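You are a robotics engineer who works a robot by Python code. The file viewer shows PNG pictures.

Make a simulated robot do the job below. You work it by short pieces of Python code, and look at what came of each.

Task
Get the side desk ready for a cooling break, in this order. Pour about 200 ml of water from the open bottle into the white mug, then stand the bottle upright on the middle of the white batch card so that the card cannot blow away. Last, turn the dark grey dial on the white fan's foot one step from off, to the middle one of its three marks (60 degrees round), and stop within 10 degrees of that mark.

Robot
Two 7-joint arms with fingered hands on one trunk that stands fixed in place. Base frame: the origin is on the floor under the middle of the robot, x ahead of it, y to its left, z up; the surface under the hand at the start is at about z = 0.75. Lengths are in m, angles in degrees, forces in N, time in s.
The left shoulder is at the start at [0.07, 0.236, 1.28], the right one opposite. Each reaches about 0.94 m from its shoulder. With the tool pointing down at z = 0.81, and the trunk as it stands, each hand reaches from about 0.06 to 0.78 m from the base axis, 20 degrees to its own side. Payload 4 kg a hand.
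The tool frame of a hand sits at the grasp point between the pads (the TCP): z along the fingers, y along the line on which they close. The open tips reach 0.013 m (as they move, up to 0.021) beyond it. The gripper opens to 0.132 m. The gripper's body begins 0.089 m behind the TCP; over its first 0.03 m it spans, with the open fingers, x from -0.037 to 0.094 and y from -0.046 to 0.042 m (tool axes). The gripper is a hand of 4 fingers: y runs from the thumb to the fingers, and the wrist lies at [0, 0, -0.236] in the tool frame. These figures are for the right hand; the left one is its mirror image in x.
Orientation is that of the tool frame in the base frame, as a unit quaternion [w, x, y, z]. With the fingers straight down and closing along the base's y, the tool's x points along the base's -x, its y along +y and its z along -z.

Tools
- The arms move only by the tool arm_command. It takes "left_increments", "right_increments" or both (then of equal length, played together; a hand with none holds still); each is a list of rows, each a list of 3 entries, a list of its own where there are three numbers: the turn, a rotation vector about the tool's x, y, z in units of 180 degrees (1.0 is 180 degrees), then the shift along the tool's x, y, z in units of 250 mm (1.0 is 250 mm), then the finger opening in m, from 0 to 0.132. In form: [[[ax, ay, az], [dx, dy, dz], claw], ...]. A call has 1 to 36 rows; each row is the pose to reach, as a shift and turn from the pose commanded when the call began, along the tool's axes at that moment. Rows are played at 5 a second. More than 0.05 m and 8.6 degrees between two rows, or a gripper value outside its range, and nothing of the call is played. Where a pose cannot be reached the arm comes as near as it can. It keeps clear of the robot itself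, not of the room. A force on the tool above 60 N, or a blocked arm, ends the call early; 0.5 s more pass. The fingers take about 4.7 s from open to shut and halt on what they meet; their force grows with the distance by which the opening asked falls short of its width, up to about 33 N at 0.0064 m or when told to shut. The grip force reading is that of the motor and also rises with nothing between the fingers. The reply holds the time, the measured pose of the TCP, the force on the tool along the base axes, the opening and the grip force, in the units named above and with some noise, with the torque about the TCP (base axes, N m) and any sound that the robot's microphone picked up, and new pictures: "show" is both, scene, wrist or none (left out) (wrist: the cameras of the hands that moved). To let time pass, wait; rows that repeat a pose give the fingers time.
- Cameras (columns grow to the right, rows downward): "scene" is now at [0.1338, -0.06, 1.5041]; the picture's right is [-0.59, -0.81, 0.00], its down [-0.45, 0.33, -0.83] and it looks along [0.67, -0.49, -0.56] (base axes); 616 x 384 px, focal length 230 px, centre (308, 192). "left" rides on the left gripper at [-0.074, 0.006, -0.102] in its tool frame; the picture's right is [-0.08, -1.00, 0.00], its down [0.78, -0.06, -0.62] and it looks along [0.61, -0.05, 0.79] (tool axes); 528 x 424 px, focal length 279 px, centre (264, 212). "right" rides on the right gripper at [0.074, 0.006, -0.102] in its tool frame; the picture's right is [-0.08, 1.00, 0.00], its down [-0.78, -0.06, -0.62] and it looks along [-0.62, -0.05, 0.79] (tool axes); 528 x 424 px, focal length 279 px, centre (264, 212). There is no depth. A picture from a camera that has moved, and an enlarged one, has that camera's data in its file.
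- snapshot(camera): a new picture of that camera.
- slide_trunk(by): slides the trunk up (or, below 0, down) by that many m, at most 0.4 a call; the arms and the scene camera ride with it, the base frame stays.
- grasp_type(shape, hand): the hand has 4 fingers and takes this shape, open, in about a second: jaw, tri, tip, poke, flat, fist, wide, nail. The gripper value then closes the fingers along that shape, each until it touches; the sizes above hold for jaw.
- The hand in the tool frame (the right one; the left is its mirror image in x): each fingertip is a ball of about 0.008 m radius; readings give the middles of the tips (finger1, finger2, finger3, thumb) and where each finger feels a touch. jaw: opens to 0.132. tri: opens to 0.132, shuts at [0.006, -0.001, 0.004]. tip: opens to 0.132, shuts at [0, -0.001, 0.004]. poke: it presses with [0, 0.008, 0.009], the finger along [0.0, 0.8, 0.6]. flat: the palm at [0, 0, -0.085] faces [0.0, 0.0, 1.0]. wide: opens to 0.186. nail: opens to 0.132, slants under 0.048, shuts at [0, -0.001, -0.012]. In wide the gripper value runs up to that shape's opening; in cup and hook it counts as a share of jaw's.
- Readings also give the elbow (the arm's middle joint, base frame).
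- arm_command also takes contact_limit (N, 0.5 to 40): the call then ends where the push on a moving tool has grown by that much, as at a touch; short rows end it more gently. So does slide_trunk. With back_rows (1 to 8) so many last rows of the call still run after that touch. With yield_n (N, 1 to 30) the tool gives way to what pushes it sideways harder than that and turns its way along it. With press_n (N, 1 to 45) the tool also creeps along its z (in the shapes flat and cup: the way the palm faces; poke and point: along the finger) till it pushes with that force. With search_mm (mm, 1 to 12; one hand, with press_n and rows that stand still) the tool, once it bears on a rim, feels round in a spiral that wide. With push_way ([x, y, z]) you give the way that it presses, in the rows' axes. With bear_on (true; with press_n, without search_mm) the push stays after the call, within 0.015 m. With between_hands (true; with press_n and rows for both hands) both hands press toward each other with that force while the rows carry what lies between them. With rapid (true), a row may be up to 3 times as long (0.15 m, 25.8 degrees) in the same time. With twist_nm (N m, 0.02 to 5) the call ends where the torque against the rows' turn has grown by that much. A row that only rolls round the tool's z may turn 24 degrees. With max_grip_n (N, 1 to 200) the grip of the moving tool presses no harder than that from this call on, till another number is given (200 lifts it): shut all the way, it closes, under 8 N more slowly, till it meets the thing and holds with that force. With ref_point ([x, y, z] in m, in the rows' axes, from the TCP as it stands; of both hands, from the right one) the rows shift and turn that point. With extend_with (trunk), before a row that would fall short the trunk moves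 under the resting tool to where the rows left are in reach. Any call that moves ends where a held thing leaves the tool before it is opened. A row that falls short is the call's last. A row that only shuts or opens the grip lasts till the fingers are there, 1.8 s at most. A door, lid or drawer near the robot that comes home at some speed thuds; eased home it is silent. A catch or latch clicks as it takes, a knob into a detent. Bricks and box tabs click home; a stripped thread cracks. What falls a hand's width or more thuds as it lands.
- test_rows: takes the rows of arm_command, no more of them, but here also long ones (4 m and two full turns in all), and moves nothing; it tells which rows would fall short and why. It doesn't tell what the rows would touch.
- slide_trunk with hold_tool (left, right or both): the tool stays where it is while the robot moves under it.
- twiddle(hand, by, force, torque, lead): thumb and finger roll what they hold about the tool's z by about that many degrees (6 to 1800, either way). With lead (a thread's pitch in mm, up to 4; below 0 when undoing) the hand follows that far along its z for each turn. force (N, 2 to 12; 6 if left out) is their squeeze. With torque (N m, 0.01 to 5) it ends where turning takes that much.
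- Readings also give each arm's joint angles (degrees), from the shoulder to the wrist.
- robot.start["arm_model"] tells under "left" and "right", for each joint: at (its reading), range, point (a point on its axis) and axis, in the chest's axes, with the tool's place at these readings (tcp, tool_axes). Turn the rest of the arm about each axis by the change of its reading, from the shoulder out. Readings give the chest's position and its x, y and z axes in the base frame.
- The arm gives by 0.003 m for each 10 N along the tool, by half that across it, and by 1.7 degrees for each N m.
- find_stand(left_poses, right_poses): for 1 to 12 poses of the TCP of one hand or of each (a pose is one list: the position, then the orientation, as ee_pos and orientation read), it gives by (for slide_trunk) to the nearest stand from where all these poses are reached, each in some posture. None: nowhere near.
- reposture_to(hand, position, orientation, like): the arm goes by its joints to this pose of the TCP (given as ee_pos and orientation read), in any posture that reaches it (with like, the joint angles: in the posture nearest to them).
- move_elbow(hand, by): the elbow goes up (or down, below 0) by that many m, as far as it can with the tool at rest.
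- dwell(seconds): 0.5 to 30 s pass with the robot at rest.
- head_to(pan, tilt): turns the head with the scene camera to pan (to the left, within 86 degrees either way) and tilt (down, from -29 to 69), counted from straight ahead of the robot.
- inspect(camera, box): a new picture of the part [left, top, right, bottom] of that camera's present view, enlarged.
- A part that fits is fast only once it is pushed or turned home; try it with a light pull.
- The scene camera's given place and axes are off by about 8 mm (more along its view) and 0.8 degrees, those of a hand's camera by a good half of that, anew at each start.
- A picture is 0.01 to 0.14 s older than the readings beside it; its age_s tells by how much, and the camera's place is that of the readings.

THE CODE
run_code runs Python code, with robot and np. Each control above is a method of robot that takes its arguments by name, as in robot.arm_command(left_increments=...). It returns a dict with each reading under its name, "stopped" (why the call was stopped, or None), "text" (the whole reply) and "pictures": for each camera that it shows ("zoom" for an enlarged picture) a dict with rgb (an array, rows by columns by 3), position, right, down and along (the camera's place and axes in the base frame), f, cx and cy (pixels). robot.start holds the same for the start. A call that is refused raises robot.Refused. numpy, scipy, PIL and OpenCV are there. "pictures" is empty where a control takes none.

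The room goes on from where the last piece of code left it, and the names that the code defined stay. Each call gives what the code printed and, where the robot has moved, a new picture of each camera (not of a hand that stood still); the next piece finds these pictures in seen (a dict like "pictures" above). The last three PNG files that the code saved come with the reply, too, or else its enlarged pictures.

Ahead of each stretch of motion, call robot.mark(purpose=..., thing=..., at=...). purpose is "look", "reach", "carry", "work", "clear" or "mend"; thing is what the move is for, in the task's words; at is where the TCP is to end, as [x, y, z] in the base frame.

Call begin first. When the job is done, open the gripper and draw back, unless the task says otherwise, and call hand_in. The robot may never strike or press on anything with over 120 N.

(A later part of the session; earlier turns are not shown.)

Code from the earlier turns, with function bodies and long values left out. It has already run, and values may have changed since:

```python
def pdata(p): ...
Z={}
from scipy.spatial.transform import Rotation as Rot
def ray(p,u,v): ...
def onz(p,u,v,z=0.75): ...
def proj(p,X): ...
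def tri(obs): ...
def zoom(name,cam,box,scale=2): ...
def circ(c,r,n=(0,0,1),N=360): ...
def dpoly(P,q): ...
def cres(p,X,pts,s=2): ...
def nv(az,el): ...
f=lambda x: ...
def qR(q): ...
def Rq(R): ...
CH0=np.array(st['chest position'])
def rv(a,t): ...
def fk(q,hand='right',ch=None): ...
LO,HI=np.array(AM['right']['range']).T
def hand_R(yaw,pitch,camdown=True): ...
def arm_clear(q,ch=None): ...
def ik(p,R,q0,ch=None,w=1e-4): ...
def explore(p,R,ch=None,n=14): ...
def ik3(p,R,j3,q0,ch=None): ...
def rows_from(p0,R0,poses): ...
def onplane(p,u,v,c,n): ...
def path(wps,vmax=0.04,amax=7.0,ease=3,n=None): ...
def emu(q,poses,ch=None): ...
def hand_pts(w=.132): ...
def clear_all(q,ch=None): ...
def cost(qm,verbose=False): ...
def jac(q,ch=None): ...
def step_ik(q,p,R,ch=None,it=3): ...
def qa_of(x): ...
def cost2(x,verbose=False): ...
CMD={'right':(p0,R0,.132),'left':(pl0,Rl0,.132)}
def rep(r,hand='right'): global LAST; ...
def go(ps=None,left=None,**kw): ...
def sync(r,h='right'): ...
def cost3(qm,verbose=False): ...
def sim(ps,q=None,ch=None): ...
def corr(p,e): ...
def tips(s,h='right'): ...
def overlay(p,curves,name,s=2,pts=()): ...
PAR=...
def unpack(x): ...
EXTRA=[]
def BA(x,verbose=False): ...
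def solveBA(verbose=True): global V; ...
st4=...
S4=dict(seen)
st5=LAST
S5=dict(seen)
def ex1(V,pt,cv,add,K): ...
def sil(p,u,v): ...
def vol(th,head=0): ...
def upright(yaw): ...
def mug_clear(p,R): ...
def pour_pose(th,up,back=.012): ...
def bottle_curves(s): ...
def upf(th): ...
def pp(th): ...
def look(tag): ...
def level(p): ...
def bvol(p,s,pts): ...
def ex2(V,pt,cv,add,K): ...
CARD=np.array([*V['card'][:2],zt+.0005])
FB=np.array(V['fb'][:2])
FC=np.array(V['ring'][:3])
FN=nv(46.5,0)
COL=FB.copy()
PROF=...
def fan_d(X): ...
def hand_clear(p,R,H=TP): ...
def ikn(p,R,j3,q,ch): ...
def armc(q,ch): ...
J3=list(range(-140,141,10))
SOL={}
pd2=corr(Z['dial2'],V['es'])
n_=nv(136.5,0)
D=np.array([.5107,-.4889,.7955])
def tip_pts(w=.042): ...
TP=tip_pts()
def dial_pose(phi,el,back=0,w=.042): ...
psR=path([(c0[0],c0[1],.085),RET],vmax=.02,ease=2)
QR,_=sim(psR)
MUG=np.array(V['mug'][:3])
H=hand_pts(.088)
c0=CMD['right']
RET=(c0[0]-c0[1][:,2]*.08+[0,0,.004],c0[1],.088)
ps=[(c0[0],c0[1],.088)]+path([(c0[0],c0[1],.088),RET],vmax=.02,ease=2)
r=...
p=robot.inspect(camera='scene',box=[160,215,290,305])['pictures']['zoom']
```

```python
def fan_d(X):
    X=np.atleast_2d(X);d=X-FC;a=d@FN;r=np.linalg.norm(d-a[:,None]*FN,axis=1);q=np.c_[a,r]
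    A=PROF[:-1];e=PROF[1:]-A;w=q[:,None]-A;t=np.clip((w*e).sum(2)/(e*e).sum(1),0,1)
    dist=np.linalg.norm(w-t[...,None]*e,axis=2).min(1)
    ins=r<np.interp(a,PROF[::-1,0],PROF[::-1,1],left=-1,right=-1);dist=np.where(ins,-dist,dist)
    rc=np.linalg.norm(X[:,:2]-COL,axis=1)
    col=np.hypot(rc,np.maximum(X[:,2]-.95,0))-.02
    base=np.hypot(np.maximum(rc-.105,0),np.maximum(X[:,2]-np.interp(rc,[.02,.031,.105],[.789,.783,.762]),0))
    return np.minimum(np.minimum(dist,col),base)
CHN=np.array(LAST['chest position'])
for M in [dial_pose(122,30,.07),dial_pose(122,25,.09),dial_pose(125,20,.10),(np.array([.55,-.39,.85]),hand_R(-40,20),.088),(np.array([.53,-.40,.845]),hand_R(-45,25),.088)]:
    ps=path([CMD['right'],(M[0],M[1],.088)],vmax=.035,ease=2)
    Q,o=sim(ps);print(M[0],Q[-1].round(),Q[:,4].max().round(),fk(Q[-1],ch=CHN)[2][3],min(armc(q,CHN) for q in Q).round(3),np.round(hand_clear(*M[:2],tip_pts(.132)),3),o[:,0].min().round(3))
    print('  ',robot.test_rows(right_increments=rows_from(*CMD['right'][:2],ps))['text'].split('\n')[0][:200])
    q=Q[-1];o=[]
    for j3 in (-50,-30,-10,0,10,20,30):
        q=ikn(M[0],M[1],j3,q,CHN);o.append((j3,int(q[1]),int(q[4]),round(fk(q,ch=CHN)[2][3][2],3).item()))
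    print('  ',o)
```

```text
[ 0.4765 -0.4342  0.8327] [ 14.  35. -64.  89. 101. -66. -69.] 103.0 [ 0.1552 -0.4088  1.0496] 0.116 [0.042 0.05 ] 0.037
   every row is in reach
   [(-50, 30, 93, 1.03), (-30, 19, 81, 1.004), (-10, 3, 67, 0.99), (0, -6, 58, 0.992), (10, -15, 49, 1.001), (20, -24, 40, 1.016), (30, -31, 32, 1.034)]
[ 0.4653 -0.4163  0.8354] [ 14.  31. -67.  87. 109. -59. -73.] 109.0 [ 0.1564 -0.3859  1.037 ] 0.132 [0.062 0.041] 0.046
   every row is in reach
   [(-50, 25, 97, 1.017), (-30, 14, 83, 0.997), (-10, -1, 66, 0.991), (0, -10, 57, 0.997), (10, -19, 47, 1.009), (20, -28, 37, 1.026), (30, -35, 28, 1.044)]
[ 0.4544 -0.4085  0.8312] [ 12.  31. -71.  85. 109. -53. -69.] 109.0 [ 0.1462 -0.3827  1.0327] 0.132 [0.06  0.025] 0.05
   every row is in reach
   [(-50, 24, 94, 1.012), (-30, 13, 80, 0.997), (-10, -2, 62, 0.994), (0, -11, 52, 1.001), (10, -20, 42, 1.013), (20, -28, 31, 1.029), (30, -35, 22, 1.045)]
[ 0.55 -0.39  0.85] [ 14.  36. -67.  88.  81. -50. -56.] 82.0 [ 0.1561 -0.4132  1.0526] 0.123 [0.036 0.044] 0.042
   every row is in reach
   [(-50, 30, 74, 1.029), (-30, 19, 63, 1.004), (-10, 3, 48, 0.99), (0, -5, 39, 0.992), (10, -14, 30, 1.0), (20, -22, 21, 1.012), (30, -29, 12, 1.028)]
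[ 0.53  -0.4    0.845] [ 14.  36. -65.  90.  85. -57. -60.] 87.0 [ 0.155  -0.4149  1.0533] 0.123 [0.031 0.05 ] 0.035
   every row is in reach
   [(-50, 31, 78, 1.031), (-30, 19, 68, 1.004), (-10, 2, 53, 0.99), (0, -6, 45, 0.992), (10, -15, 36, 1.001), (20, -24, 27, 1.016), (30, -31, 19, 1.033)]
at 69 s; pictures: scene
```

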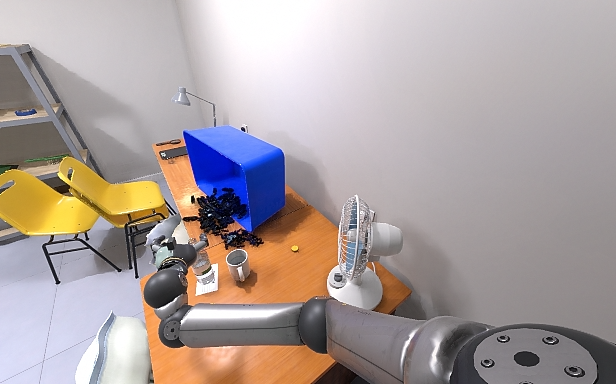

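```python
LO2=LO+1;HI2=HI-1;LO2[1]=-11.5
def step_lim(q,p,R,ch,it=4):
    for _ in range(it):
        a,b,J=jac(q,ch);e=np.r_[p-a,Rot.from_matrix(R@b.T).as_rotvec()];fix=np.zeros(7,bool);d0=np.zeros(7)
        for k in range(3):
            Jf=J*~fix;dq=np.degrees(d0+Jf.T@np.linalg.solve(Jf@Jf.T+2e-5*np.eye(6),e-J@d0))
            v=((q+dq>HI2+1e-6)|(q+dq<LO2-1e-6))&~fix
            if not v.any(): break
            fix|=v;d0[v]=np.radians(np.clip(q+dq,LO2,HI2)-q)[v]
        q=q+dq
    a,b,_=fk(q,ch=ch);return q,np.linalg.norm(p-a)
def sim2(ps,q=None):
    q=np.array(LAST['right_joint angles']) if q is None else q;Q=[];E=[]
    for p,R,w in ps: q,e=step_lim(q,p,R,CHN);Q.append(q);E.append(e)
    return np.array(Q),np.array(E)
M=dial_pose(120,33,.07,.088)
psM=path([CMD['right'],(np.array([.56,-.30,.92]),hand_R(-42,26),.088),M],vmax=.035,ease=2)
psI=path([M,dial_pose(126,34)],vmax=.02,ease=1)
Q,E=sim2(psM+psI)
for (p,R,w),q,e in zip(psM+psI,Q,E): print(p.round(3),q.round(),round(e,4),armc(q,CHN).round(3),np.round(hand_clear(p,R,tip_pts(w)),3))
for e1,ph1 in ((34,66),(42,65),(46,62)):
    ps2=[dial_pose(126+(ph1-126)*s_,34+(e1-34)*s_**2) for s_ in np.linspace(0,1,13)[1:]]
    Q2,E2=sim2(ps2,Q[-1])
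    print(e1,ph1,robot.test_rows(right_increments=rows_from(*CMD['right'][:2],psM+psI+ps2))['text'].split('\n')[0][:200],len(psM+psI+ps2))
    for (p,R,w),q,e in list(zip(ps2,Q2,E2))[1::2]: print('   ',q.round(),round(e,4),armc(q,CHN).round(3),np.round(hand_clear(p,R),3))
```

```text
[ 0.749 -0.072  1.033] [ 41.   6. -64.  78.  63. -58. -75.] 0.0 0.149 [0.364 0.228]
[ 0.734 -0.088  1.026] [ 40.   8. -66.  80.  69. -59. -77.] 0.0 0.142 [0.343 0.223]
[ 0.711 -0.112  1.016] [ 39.  10. -68.  83.  77. -60. -82.] 0.0 0.135 [0.312 0.213]
[ 0.69  -0.135  1.005] [ 33.  10. -63.  87.  82. -56. -89.] 0.0 0.147 [0.281 0.203]
[ 0.669 -0.159  0.994] [ 25.   7. -53.  90.  81. -48. -96.] 0.0 0.181 [0.251 0.193]
[ 0.648 -0.184  0.982] [ 20.   7. -50.  93.  83. -44. -99.] 0.0 0.196 [0.221 0.182]
[ 0.628 -0.208  0.969] [  16.    7.  -46.   96.   83.  -41. -101.] 0.0 0.214 [0.193 0.171]
[ 0.609 -0.232  0.957] [  12.    7.  -43.   98.   83.  -39. -101.] 0.0 0.228 [0.165 0.159]
[ 0.591 -0.257  0.943] [   9.    8.  -40.  100.   83.  -38. -101.] 0.0 0.239 [0.138 0.148]
[ 0.573 -0.282  0.93 ] [   6.    8.  -37.  101.   83.  -37. -100.] 0.0 0.222 [0.112 0.136]
[ 0.555 -0.307  0.916] [  4.   9. -35. 101.  83. -37. -98.] 0.0 0.204 [0.09  0.125]
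[ 0.539 -0.332  0.902] [  2.  10. -32. 101.  83. -38. -96.] 0.0 0.186 [0.069 0.113]
[ 0.523 -0.357  0.886] [ -0.  11. -30. 101.  83. -39. -94.] 0.0 0.168 [0.051 0.1  ]
[ 0.508 -0.383  0.87 ] [ -1.  12. -28.  99.  82. -40. -91.] 0.0 0.148 [0.038 0.087]
[ 0.493 -0.409  0.853] [ -3.  13. -25.  98.  81. -42. -87.] 0.0 0.129 [0.034 0.074]
[ 0.484 -0.426  0.842] [ -3.  14. -24.  96.  80. -43. -85.] 0.0 0.115 [0.04  0.065]
[ 0.479 -0.435  0.836] [ -3.  14. -23.  95.  80. -44. -84.] 0.0 0.109 [0.037 0.06 ]
[ 0.483 -0.441  0.831] [ -4.  15. -22.  95.  77. -45. -81.] 0.0 0.101 [0.033 0.056]
[ 0.49  -0.454  0.822] [ -4.  17. -21.  93.  71. -46. -76.] 0.0 0.087 [0.025 0.047]
[ 0.498 -0.467  0.812] [ -5.  19. -20.  91.  65. -46. -72.] 0.0 0.073 [0.017 0.038]
[ 0.505 -0.479  0.803] [ -5.  20. -18.  90.  59. -46. -67.] 0.0 0.06 [0.009 0.029]
[ 0.509 -0.486  0.798] [ -5.  21. -18.  89.  56. -45. -65.] 0.0 0.053 [0.004 0.024]
34 66 every row is in reach 34
    [  2.  16. -19.  81.  68. -46. -70.] 0.0 0.07 [0.005 0.024]
    [ 10.  11. -19.  72.  78. -46. -72.] 0.0 0.085 [0.006 0.024]
    [ 17.   4. -11.  61.  83. -40. -74.] 0.0 0.098 [0.007 0.024]
    [ 27.  -4.   6.  48.  83. -27. -73.] 0.0 0.111 [0.009 0.024]
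    [ 42.  -6.  25.  27.  83. -11. -65.] 0.0 0.124 [0.01  0.024]
    [ 59.   3. 102.  12.  67.  59. -79.] 0.0 0.093 [0.012 0.024]
42 65 every row is in reach 34
    [  2.  16. -19.  81.  69. -47. -70.] 0.0 0.069 [0.005 0.025]
    [ 10.  11. -19.  72.  78. -47. -73.] 0.0 0.083 [0.006 0.026]
    [ 17.   4. -10.  62.  83. -42. -75.] 0.0 0.093 [0.007 0.028]
    [ 27.  -4.   7.  52.  83. -30. -76.] 0.0 0.102 [0.009 0.028]
    [ 39.  -7.  25.  38.  83. -18. -72.] 0.0 0.109 [0.01  0.029]
    [ 57.   0.  55.  10.  82.   6. -61.] 0.0032 0.112 [0.012 0.031]
46 62 every row is in reach 34
    [  2.  16. -19.  81.  69. -47. -70.] 0.0 0.07 [0.005 0.025]
    [ 10.  11. -18.  71.  79. -48. -73.] 0.0 0.083 [0.006 0.027]
    [ 18.   2.  -7.  61.  83. -41. -76.] 0.0 0.092 [0.008 0.028]
    [ 29.  -5.  11.  51.  83. -29. -77.] 0.0 0.1 [0.009 0.029]
    [ 41.  -7.  29.  38.  83. -18. -73.] 0.0 0.103 [0.011 0.031]
    [ 56.   1.  50.  13.  83.  -4. -61.] 0.0 0.1 [0.012 0.033]
at 69 s; pictures: scene
```

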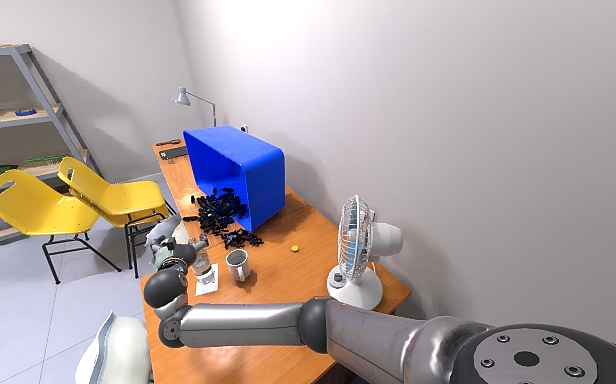

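```python
robot.mark(purpose='reach',thing="dark grey dial on the fan's foot",at=dial_pose(126,34)[0].tolist())
r=rep(robot.grasp_type(shape='tip',hand='right'));CMD['right']=(CMD['right'][0],CMD['right'][1],min(.132,r['right_width']))
M=dial_pose(121,33,.07,.046)
psM=path([CMD['right'],(np.array([.56,-.30,.92]),hand_R(-42,26),.065),M],vmax=.033,ease=3)
t=robot.test_rows(right_increments=rows_from(*CMD['right'][:2],psM))['text'];print(t)
if t.startswith('every'):
    go(psM);st14=LAST;print(LAST['right_fingertips'])
def dial_curves(ang=46.5):
    a=nv(ang,0);b=nv(ang+90,0);c=np.array([*D[:2],ZTOP])
    return [circ([*D[:2],ZPL],.034),circ([*D[:2],ZPL],.016),np.array([c+a*i*.015+b*j*.005 for i,j in [(1,1),(1,-1),(-1,-1),(-1,1),(1,1)]])]
ZTOP=.814;ZPL=.784
p=robot.snapshot(camera='right')['pictures']['right'];u,v=proj(p,D);print(u,v)
zoom('rd14','right',[int(u-100),max(0,int(v-80)),int(u+100),int(v+80)])
overlay(corr(Z['rd14'],V['er']),dial_curves(),'ov')
p=robot.snapshot(camera='scene')['pictures']['scene'];u,v=proj(p,D)
zoom('sd14','scene',[int(u-70),int(v-35),int(u+45),int(v+45)]);
```

```text
t 69.6 stop None pos [0.756, -0.0657, 1.0375] F [-0.1, 0.2, -0.4] M [-0.01, 0.03, 0.0] w 0.1312 0.1 q [41.2, 5.4, -64.0, 77.1, 61.8, -57.2, -74.2] elb [0.3099, -0.2394, 1.0886] chest [0.0053, 0.0021, 1.3376]
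every row is in reach
right fingertips at the last pose, as now bent (base frame): [[0.551, -0.367, 0.823], [0.543, -0.4, 0.834], [0.565, -0.388, 0.861], [0.415, -0.476, 0.835]]
right err mm [-2.3  0.   1.5] deg [ 0.02 -0.21 -0.27]
t 73.9 stop None pos [0.4762, -0.4353, 0.8376] F [-0.6, 0.3, -0.3] M [0.01, 0.03, -0.01] w 0.0463 0.0 q [-7.8, 0.5, -7.5, 99.2, 67.6, -32.9, -91.5] elb [0.0538, -0.2353, 0.9926] chest [0.0036, 0.0014, 1.3388]
    right joints allow a turn about the tool's z of [60.0, -90.0]
[[0.0226, 0.1025, -0.0118], [0.0005, 0.0318, 0.0055], [-0.0239, 0.1021, -0.0122], [-0.0001, -0.0319, 0.003]]
267.2579429442988 131.26703354818483
at 74 s; pictures: scene, right, rd14.png, ov.png, sd14.png
```

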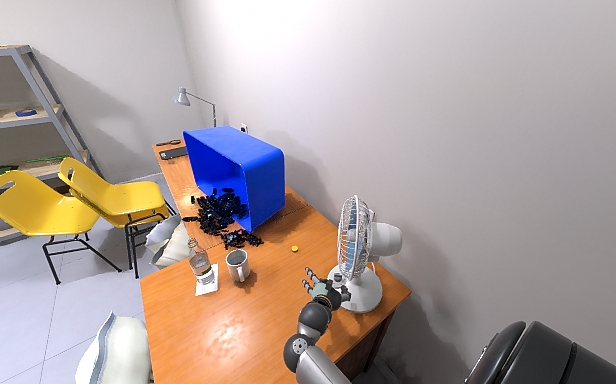

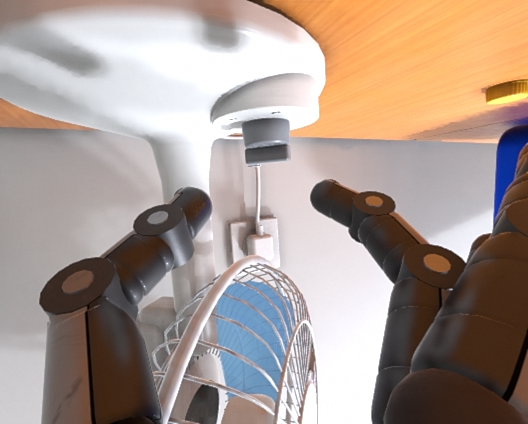

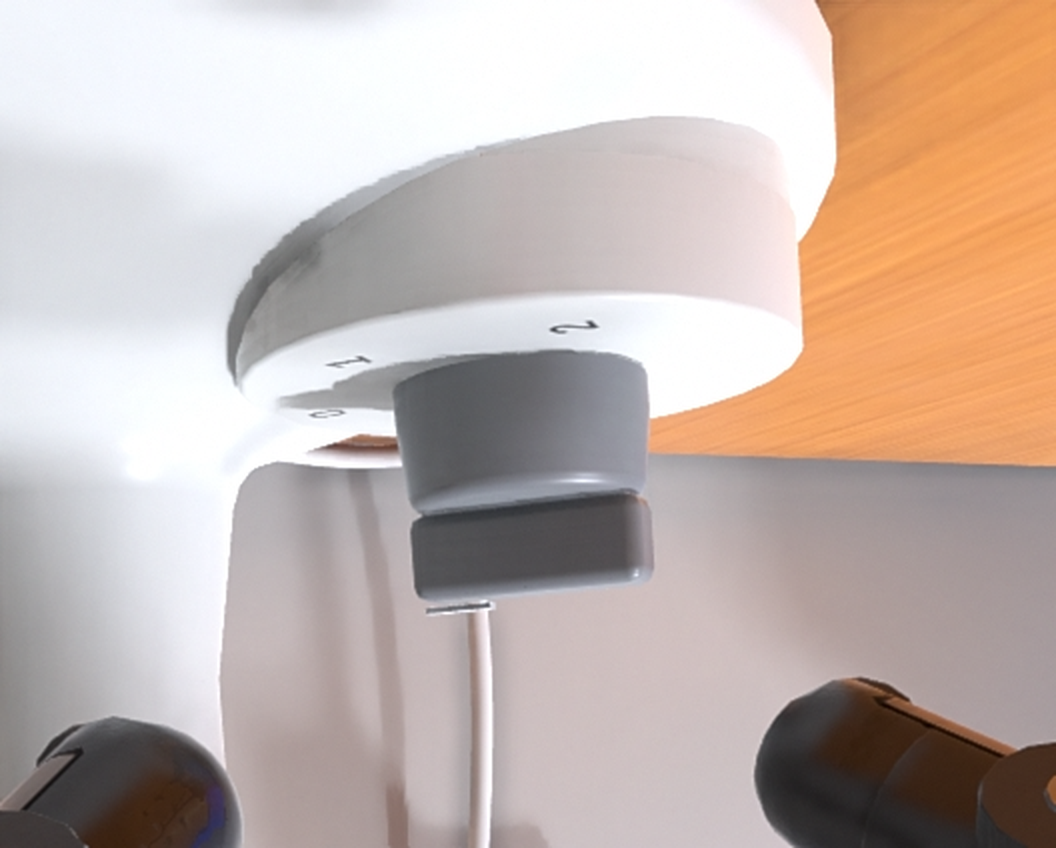

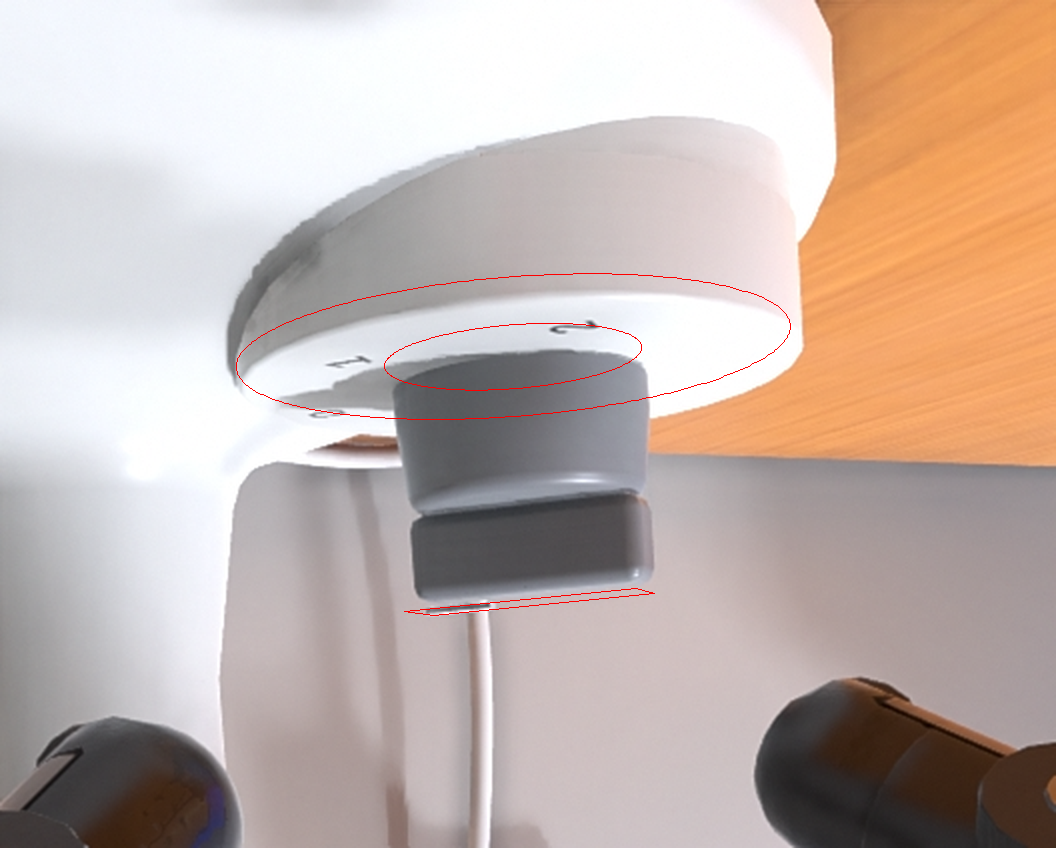

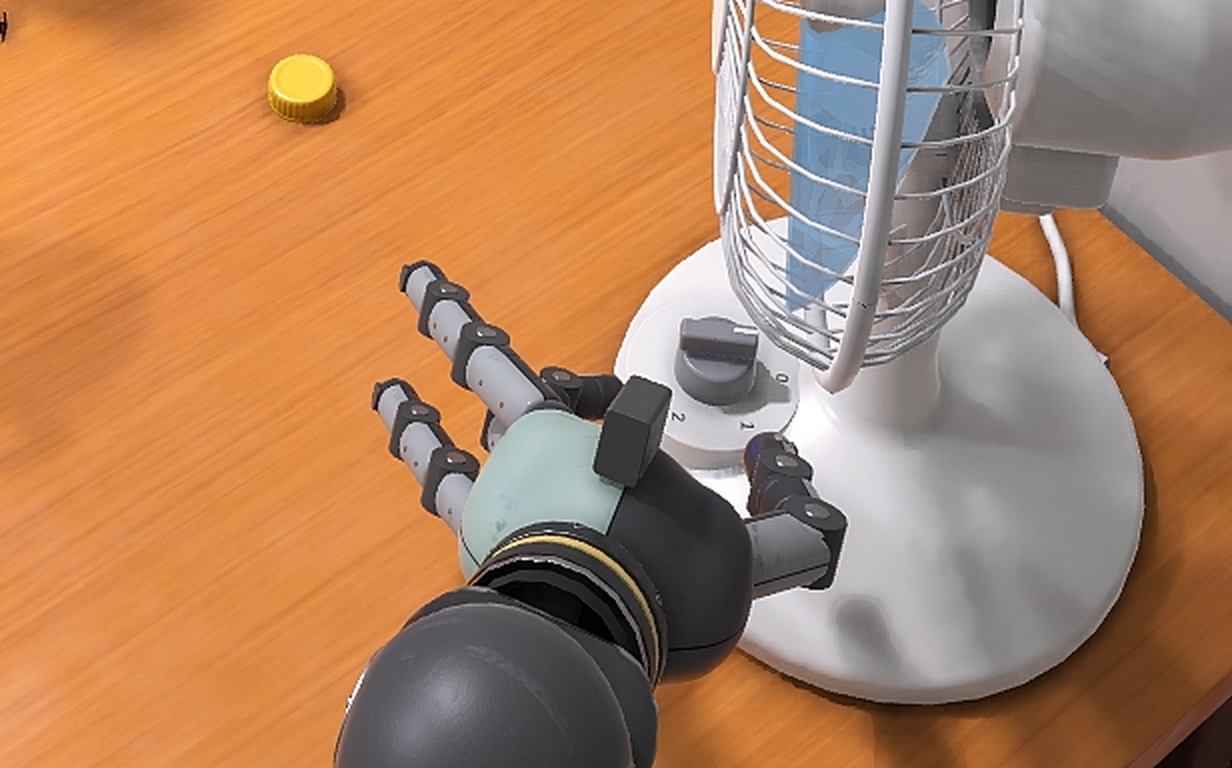

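```python
PAR['dial']=[.511,-.488,.787,.0265,46.5,.814,.0105,.034,.0158]
def ex3(V,pt,cv,add,K):
    d=V['dial'];c=np.array(d[:3]);Mk=[c+nv(d[4]+180-60*i,0)*d[3] for i in range(3)]+[np.array([d[0],d[1],d[5]])+nv(d[4]+180,0)*d[6]]
    pt('dm','r',Z['rd14'],Mk,[(327,414),(349,362),(574,327),(460,608)],.003)
    pt('dm','s',Z['sd14'],Mk,[(782,379),(747,426),(678,417),(745,331)])
    pt('dm','s',Z['dial2'],Mk,[(757,450),(662,567),(469,546),(660,305)],.002)
    pt('dm','s',Z['dial'],Mk,[(766,419),(677,539),(496,518),(673,293)],.002)
    cv('pl','r',Z['rd14'],circ(c,d[7],N=90),[(239,385),(290,346),(400,313),(520,296),(640,293),(750,306),(802,345),(750,386),(660,415)])
    cv('pl','s',Z['dial2'],circ(c,d[7],N=90),[(323,420),(360,528),(450,600),(580,632),(700,611),(785,540),(805,440),(750,335)],.002)
    cv('kn','r',Z['rd14'],circ(c+[0,0,.0005],d[8],N=90),[(392,395),(440,367),(520,352),(600,352),(647,370)])
    pt('tips','r',Z['rd14'],tips(st14)[[1,3]],[(845,772),(143,812)],.012)
    pt('cap','s',Z['sd14'],V['cap'],(301,80));pt('cap','s',Z['fan2'],V['cap'],(214,406))
EXTRA.append(ex3);solveBA(False)
d=V['dial'];pr=corr(Z['rd14'],V['er'])
for u,v in [(525,500),(533,588),(232,520),(222,680)]:
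    X=onplane(pr,u/2,v/2,d[:3],nv(d[4]+90,0));print(X,(X-d[:3])@FN)
print(proj(pr,tips(st14)[[1,3]])*2)
```

```text
es [ 7.0015 -4.5956 27.3792 -0.6096  0.1034 -0.521 ] +- [1.9255 2.0628 1.1654 0.1436 0.1196 0.079 ]
er [ 0.5176 -2.8823  0.5791  0.2219  0.2204  0.0968] +- [0.7235 0.7206 0.9445 0.1284 0.1805 0.1275]
el [-3.4138  0.5982 -3.4389 -0.0649 -0.3904  0.0677] +- [2.7651 2.5086 3.4751 0.2764 0.3273 0.227 ]
zt [0.7505] +- [0.0011]
B [ 0.7583 -0.5753] +- [0.0008 0.0009]
zring [0.95] +- [0.0007]
zm [0.9628] +- [0.0008]
lab [0.8123 0.8611 0.0322] +- [0.0006 0.0006 0.0003]
rb [0.0309] +- [0.0009]
cFR [ 0.9786 -0.7032] +- [0.0024 0.0024]
cNR [ 0.3238 -0.7013] +- [0.0013 0.0017]
cNL [0.3306 0.1325] +- [0.0035 0.0027]
cFL [0.9796 0.1295] +- [0.0051 0.0023]
card [  0.8273  -0.0878 -18.4784   0.0637   0.0379] +- [0.0014 0.0006 0.226  0.0004 0.0003]
mug [ 0.7761 -0.2042  0.8462  0.0402  0.0363] +- [0.0011 0.0006 0.0006 0.0004 0.001 ]
fb [ 0.4663 -0.5358  0.1056] +- [0.002  0.0015 0.0016]
ring [ 0.4916 -0.5101  1.0139  0.1309 46.2748 -0.4848] +- [0.0024 0.002  0.0023 0.0016 1.1813 1.142 ]
cap [ 0.7484 -0.4483  0.7643] +- [0.0077 0.0048 0.0088]
wl [0.8844 0.0305] +- [0.0007 0.0005]
inh [-0.0967 -0.0044 -0.0372] +- [0.0009 0.0006 0.0011]
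dial [ 0.5112 -0.4883  0.7869  0.0264 46.4591  0.8139  0.0101  0.035   0.0161] +- [0.0008 0.001  0.0006 0.0004 0.8717 0.0008 0.0006 0.0006 0.0006]
[ 0.5109 -0.4886  0.8014] -0.0003718027760703752
[ 0.5111 -0.4884  0.8123] -0.00012274681996427329
[ 0.4826 -0.5184  0.7993] -0.04151292252431542
[ 0.4801 -0.521   0.8204] -0.04510990938104754
[[868.1549 756.9772]
 [139.404  827.6103]]
at 74 s; pictures: none, as the robot has not moved
```

```python
D=np.array([.5112,-.4883,.7982]);ZPL=.7869;ZTOP=.8123;CHN=np.array(LAST['chest position'])
A0=dial_pose(125,35,0,.041)
psI=path([CMD['right'],dial_pose(124,34.5,.025,.041),A0],vmax=.012,ease=2)
Q,E=sim2(psI);print(Q[-1].round(),armc(Q[-1],CHN),[round(hand_clear(p,R,tip_pts(w))[0],3).item() for p,R,w in psI])
ok=False
for e1,ph1 in ((35,65),(40,64),(44,62),(48,58)):
    ps2=[dial_pose(125+(ph1-125)*s_,35+(e1-35)*s_**2) for s_ in np.linspace(0,1,23)[1:]]
    Q2,E2=sim2(ps2,Q[-1]);t=robot.test_rows(right_increments=rows_from(*CMD['right'][:2],psI+ps2))['text']
    print(e1,ph1,t.split('\n')[0][:200],Q2[-1].round(),E2.max().round(4));ok|=t.startswith('every')
def dlook(tag):
    p=robot.snapshot(camera='right')['pictures']['right'];u,v=proj(p,D)
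    zoom('rd'+tag,'right',[int(u-120),max(0,int(v-90)),int(u+120),int(v+102)])
    p=robot.snapshot(camera='scene')['pictures']['scene'];u,v=proj(corr(p,V['es']),D)
    zoom('sd'+tag,'scene',[int(u-38),int(v-24),int(u+38),int(v+24)])
    T=tips(LAST)[[1,3]];print('tips',T,'mid-D',T.mean(0)-D)
if ok:
    go(psI);st15=LAST;dlook('15')
    overlay(corr(Z['rd15'],V['er']),dial_curves(),'rd15',pts=list(tips(LAST)[[1,3]])+[D])
```

```text
[ -5.   6.  -1.  90.  51. -37. -80.] 0.05138612812245974 [0.033, 0.029, 0.022, 0.017, 0.013, 0.01, 0.008, 0.006]
35 65 every row is in reach [ 60.  -2. 100.  22.  63.  53. -84.] 0.0001
40 64 every row is in reach [ 60.  -0.  88.  17.  74.  39. -74.] 0.0044
44 62 every row is in reach [ 59.  -0.  78.  18.  77.  25. -71.] 0.0004
48 58 every row is in reach [ 61.  -0.  82.  21.  77.  24. -73.] 0.0011
right err mm [-2.9 -0.5  1.8] deg [-0.29 -0.12 -0.31]
t 76.7 stop None pos [0.5062, -0.4858, 0.8026] F [0.0, 0.0, 0.0] M [0.02, 0.01, -0.01] w 0.0418 0.0 q [-5.6, 6.0, -1.8, 90.5, 51.9, -36.3, -80.5] elb [0.0667, -0.2728, 0.9912] chest [0.0038, 0.0013, 1.3388]
    right joints allow a turn about the tool's z of [70.0, -300.0]
tips [[ 0.532  -0.4728  0.7999]
 [ 0.4827 -0.5047  0.8012]] mid-D [-0.0039 -0.0005  0.0023]
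at 77 s; pictures: scene, right, sd15.png, rd15.png
```

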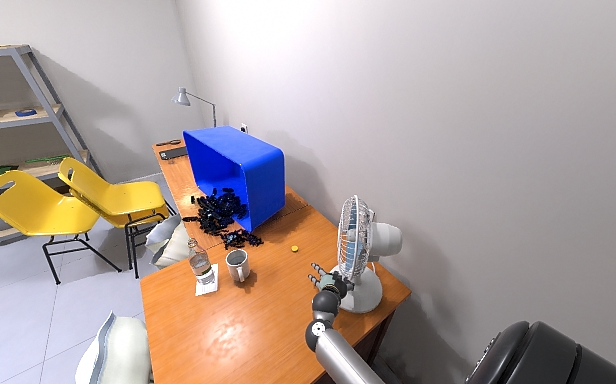

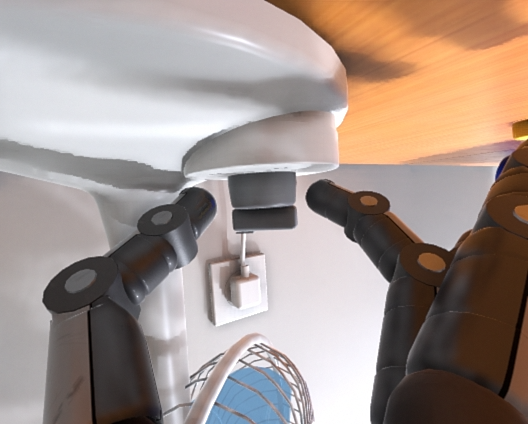

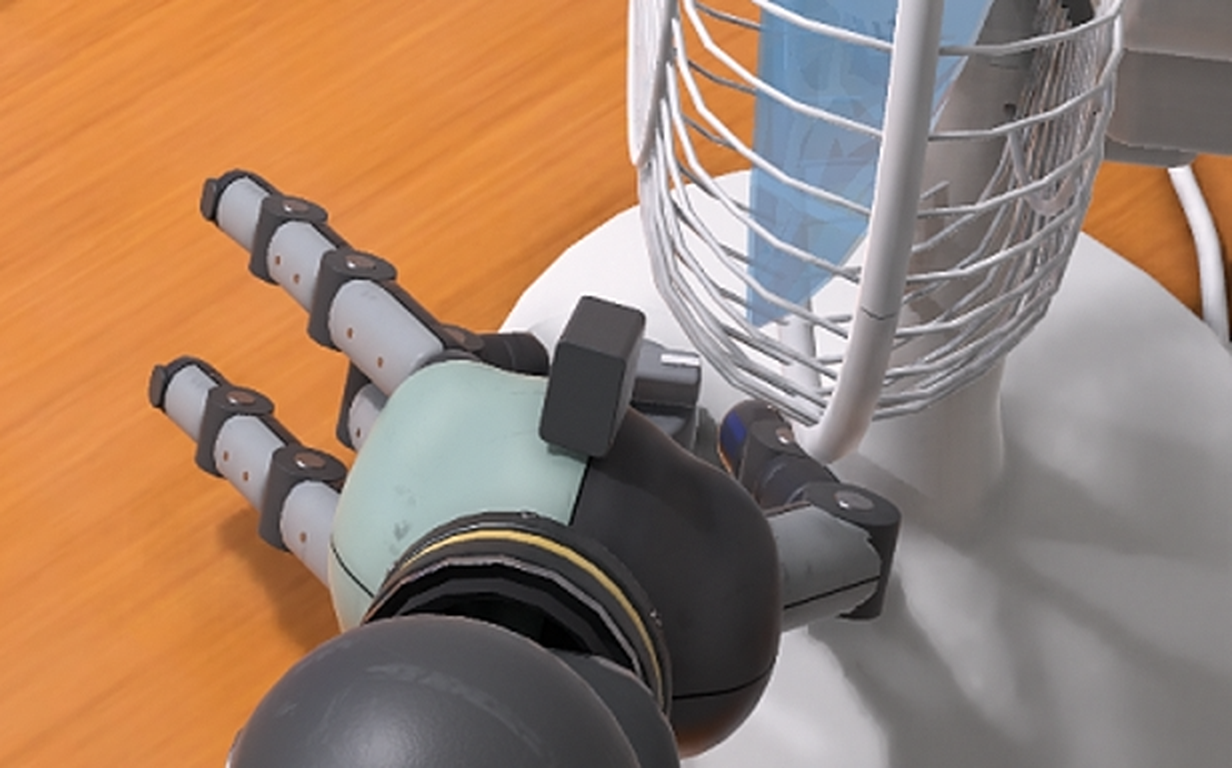

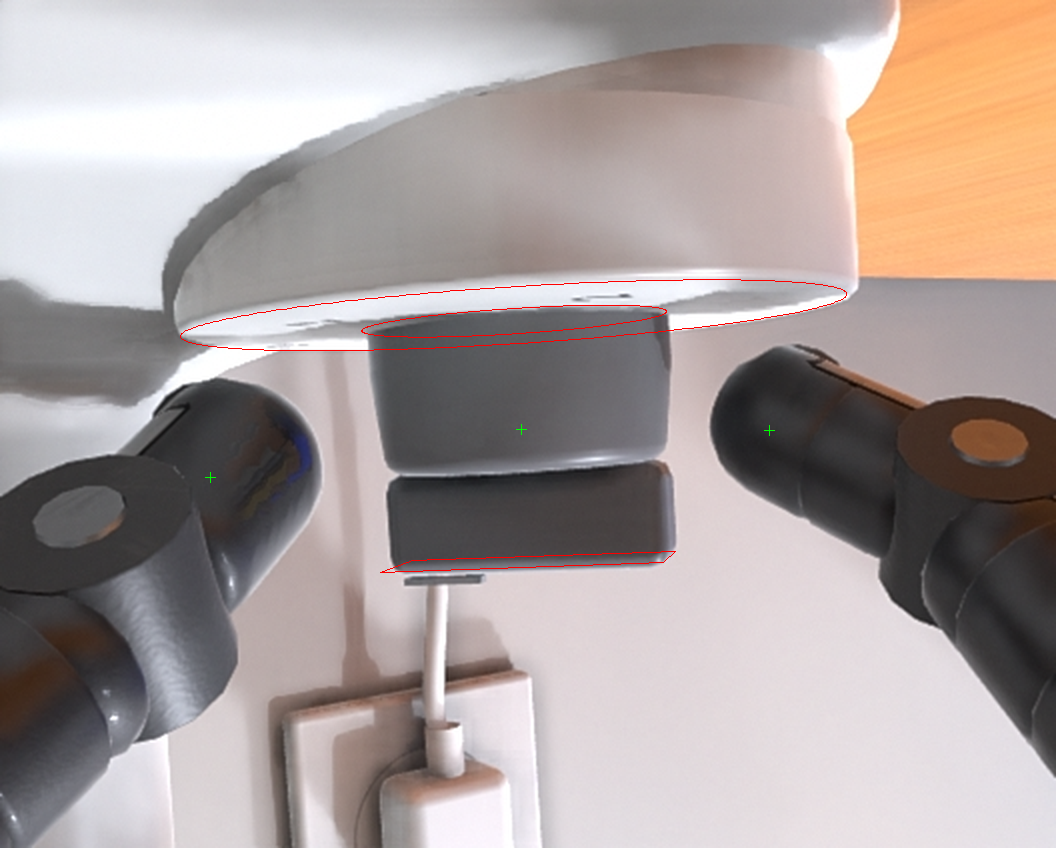

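```python
sh=nv(35,0)*.0008+nv(-55,0)*.0015+[0,0,-.0014]
CMD['right']=(CMD['right'][0]-sh,Rot.from_rotvec(np.radians([-.15,-.15,-.3])).as_matrix()@CMD['right'][1],.041)
r=go([(A0[0],A0[1],.038),(A0[0],A0[1],.015),(A0[0],A0[1],.015)],max_grip_n=12);st16=LAST;print(LAST['right_fingertips'])
dlook('16')
```

```text
right err mm [ 0.2 -2.1 -0.3] deg [-0.09  0.3   0.21]
t 78.4 stop None pos [0.5093, -0.4874, 0.8005] F [1.5, -0.4, 0.4] M [0.08, -0.04, -0.01] w 0.0274 12.4 q [-5.6, 6.3, -1.5, 90.3, 50.8, -36.8, -80.3] elb [0.0652, -0.2717, 0.9927] chest [0.0043, 0.0, 1.3398]
    left_mean force [-0.02, 0.02, 0.15]
    right_mean force [1.21, 0.28, 0.13]
    right_touch [None, [0.0001, 0.0149, 0.0052], None, [-0.0019, -0.0164, 0.0014]]
    right joints allow a turn about the tool's z of [70.0, -300.0]
[[0.023, 0.0902, -0.0005], [-0.0005, 0.0203, 0.0046], [-0.0231, 0.0899, -0.0015], [0.0005, -0.0222, 0.0027]]
tips [[ 0.5282 -0.479   0.7982]
 [ 0.4923 -0.5018  0.7987]] mid-D [-0.001  -0.0021  0.0002]
at 78 s; pictures: scene, right, rd16.png, sd16.png
```

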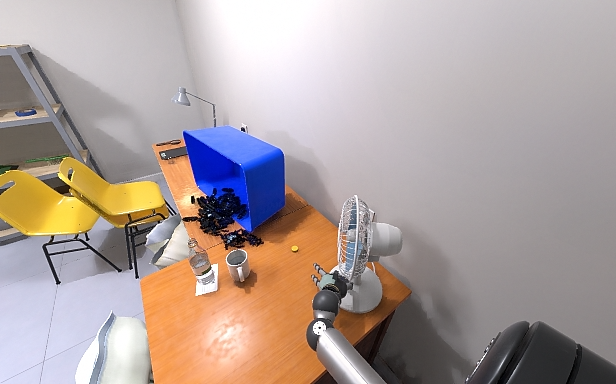

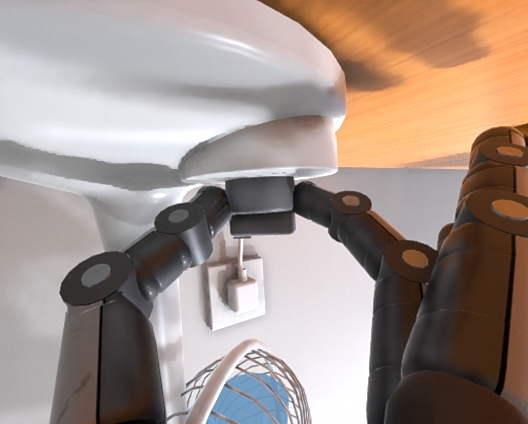

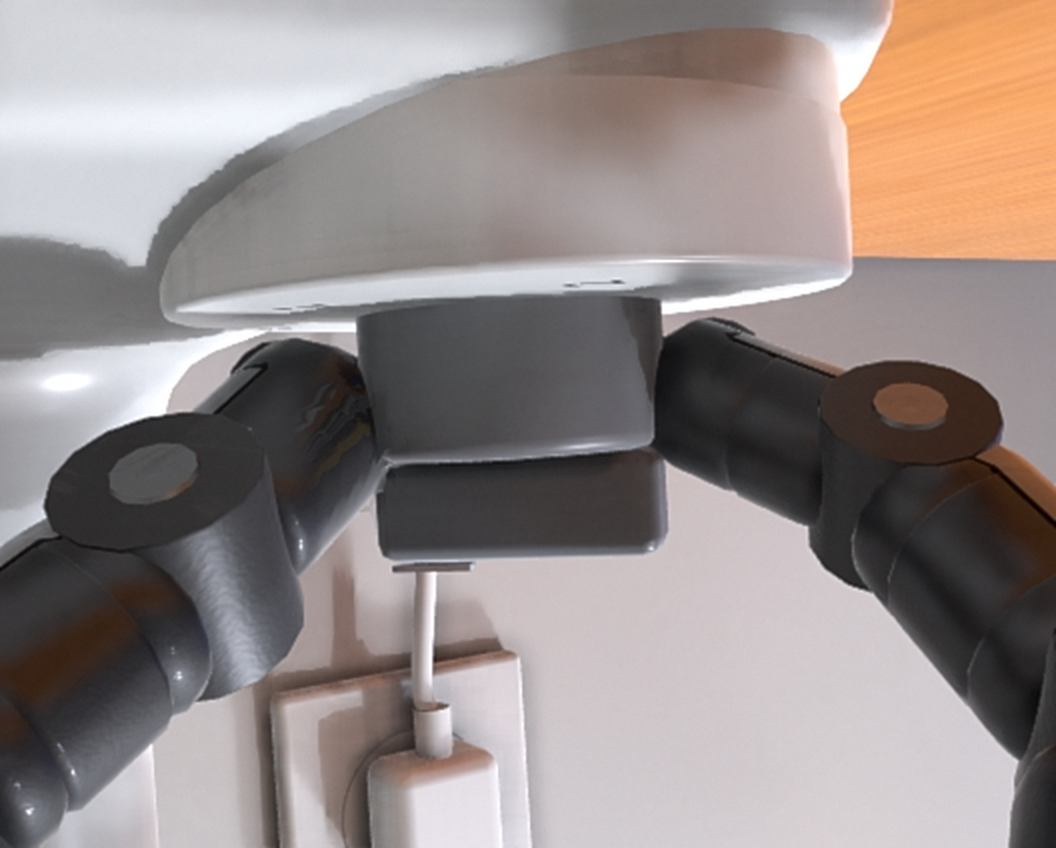

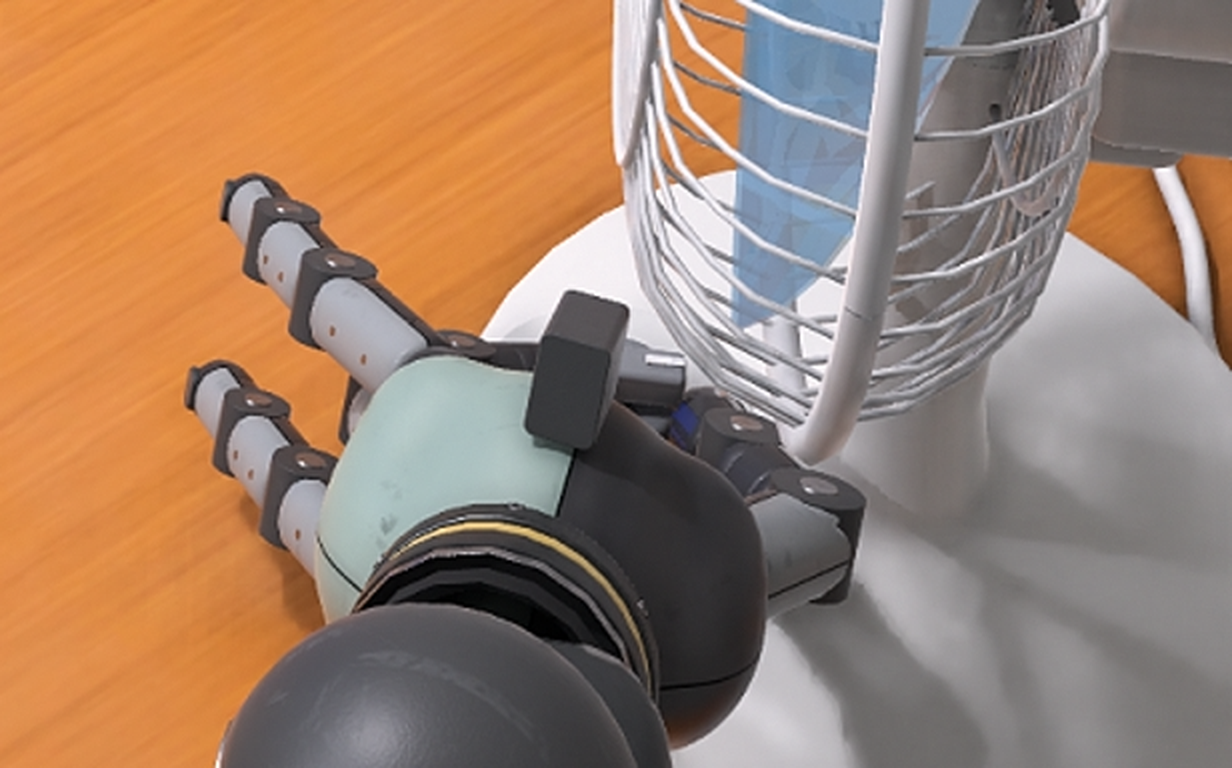

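```python
PV=np.array([-.0004,-.0007,.0038]);DC=CMD['right'][0]+CMD['right'][1]@PV
def turn_pose(a,de):
    R=hand_R(125-a-180,35+de*(a/60)**2);return DC-R@PV,R,.015
angs=np.cumsum([.8,1.6,2.4]+[3]*11+[2.8,2.6,2.4,2.2,2.1,2,1.9,1.8,1.6,1.4,1.2,.8,.4]);print(angs[-1],len(angs))
ft=np.array(LAST['right_fingertips'])
for de in (0,5,9,13):
    ps=[turn_pose(a,de) for a in angs];o=[]
    for n in (1,10,15,18,21,24,27):
        r=robot.test_rows(right_increments=rows_from(*CMD['right'][:2],ps[:n]))
        T=np.array(r['right fingertips at the last pose, as now bent (base frame)']);E_=T-(ps[n-1][0]+ft@ps[n-1][1].T)
        o.append((E_[[1,3]].mean(0)*1000).round().astype(int).tolist())
    Q2,E2=sim2(ps);print(de,r['text'][:22],o,Q2[-1].round(),np.abs(np.diff(Q2,axis=0)).max(0).round(),np.round(hand_clear(*ps[-1][:2],TP[10:]),3))
```

```text
60.99999999999999 27
0 every row is in reach
 [[0, -1, 0], [0, 0, 0], [0, 0, 0], [0, 0, 0], [0, 0, 0], [0, -1, 0], [0, -1, 0]] [ 61.  -1. 104.  21.  61.  57. -86.] [ 6.  2. 29. 11.  5. 27.  8.] [0.044 0.029]
5 every row is in reach
 [[0, -1, 0], [0, 0, 0], [0, 0, 0], [0, 0, -1], [0, -1, -1], [0, -1, -1], [0, -1, -1]] [ 60.  -1.  86.  19.  74.  37. -75.] [ 5.  2. 19.  8.  3. 18.  7.] [0.043 0.032]
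9 every row is in reach
 [[0, -1, 0], [0, 0, 0], [0, 0, 0], [0, -1, 0], [0, -1, -1], [0, -1, -1], [0, -1, -1]] [ 56.   1.  48.  10.  82.  -3. -60.] [3. 2. 4. 5. 3. 4. 2.] [0.033 0.034]
13 every row is in reach
 [[0, -1, 0], [0, 0, 0], [0, 0, -1], [0, -1, -1], [0, -1, -1], [0, 0, -1], [0, -1, -1]] [ 50.  -4.  43.  30.  83. -13. -70.] [3. 1. 4. 3. 3. 3. 1.] [0.023 0.036]
at 78 s; pictures: scene
```

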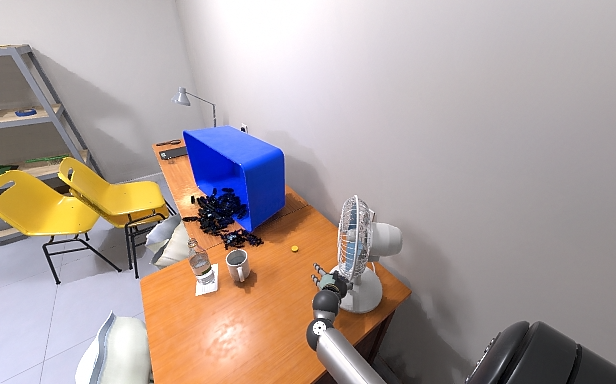

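```python
ps=[turn_pose(a,12) for a in angs]
robot.mark(purpose='work',thing="turn the dark grey dial to its middle mark",at=ps[-1][0].tolist())
r=go(ps,twist_nm=0.6);st17=LAST;print(LAST['right_fingertips'])
dlook('17')
```

```text
right err mm [ 0.5 -0.5 -1.5] deg [-0.15  0.18  0.51]
t 84.7 stop None pos [0.5128, -0.4867, 0.8] F [3.3, 1.8, -0.6] M [-0.09, -0.11, 0.02] w 0.0271 11.9 q [48.1, -5.1, 40.7, 32.0, 83.8, -14.0, -70.5] elb [0.3459, -0.2239, 1.126] chest [0.0048, 0.0015, 1.3404]
    right_touch [None, [-0.0006, 0.0148, 0.0054], None, [-0.0014, -0.0169, 0.0016]]
    right joints allow a turn about the tool's z of [320.0, -100.0]
    heard click
[[0.0231, 0.0791, 0.0029], [-0.0005, 0.0203, 0.0046], [-0.0227, 0.0774, 0.0038], [0.0005, -0.0222, 0.0027]]
tips [[ 0.5296 -0.4986  0.7969]
 [ 0.4921 -0.4785  0.7977]] mid-D [-0.0003 -0.0002 -0.0009]
at 86 s; pictures: scene, right, rd17.png, sd17.png
```

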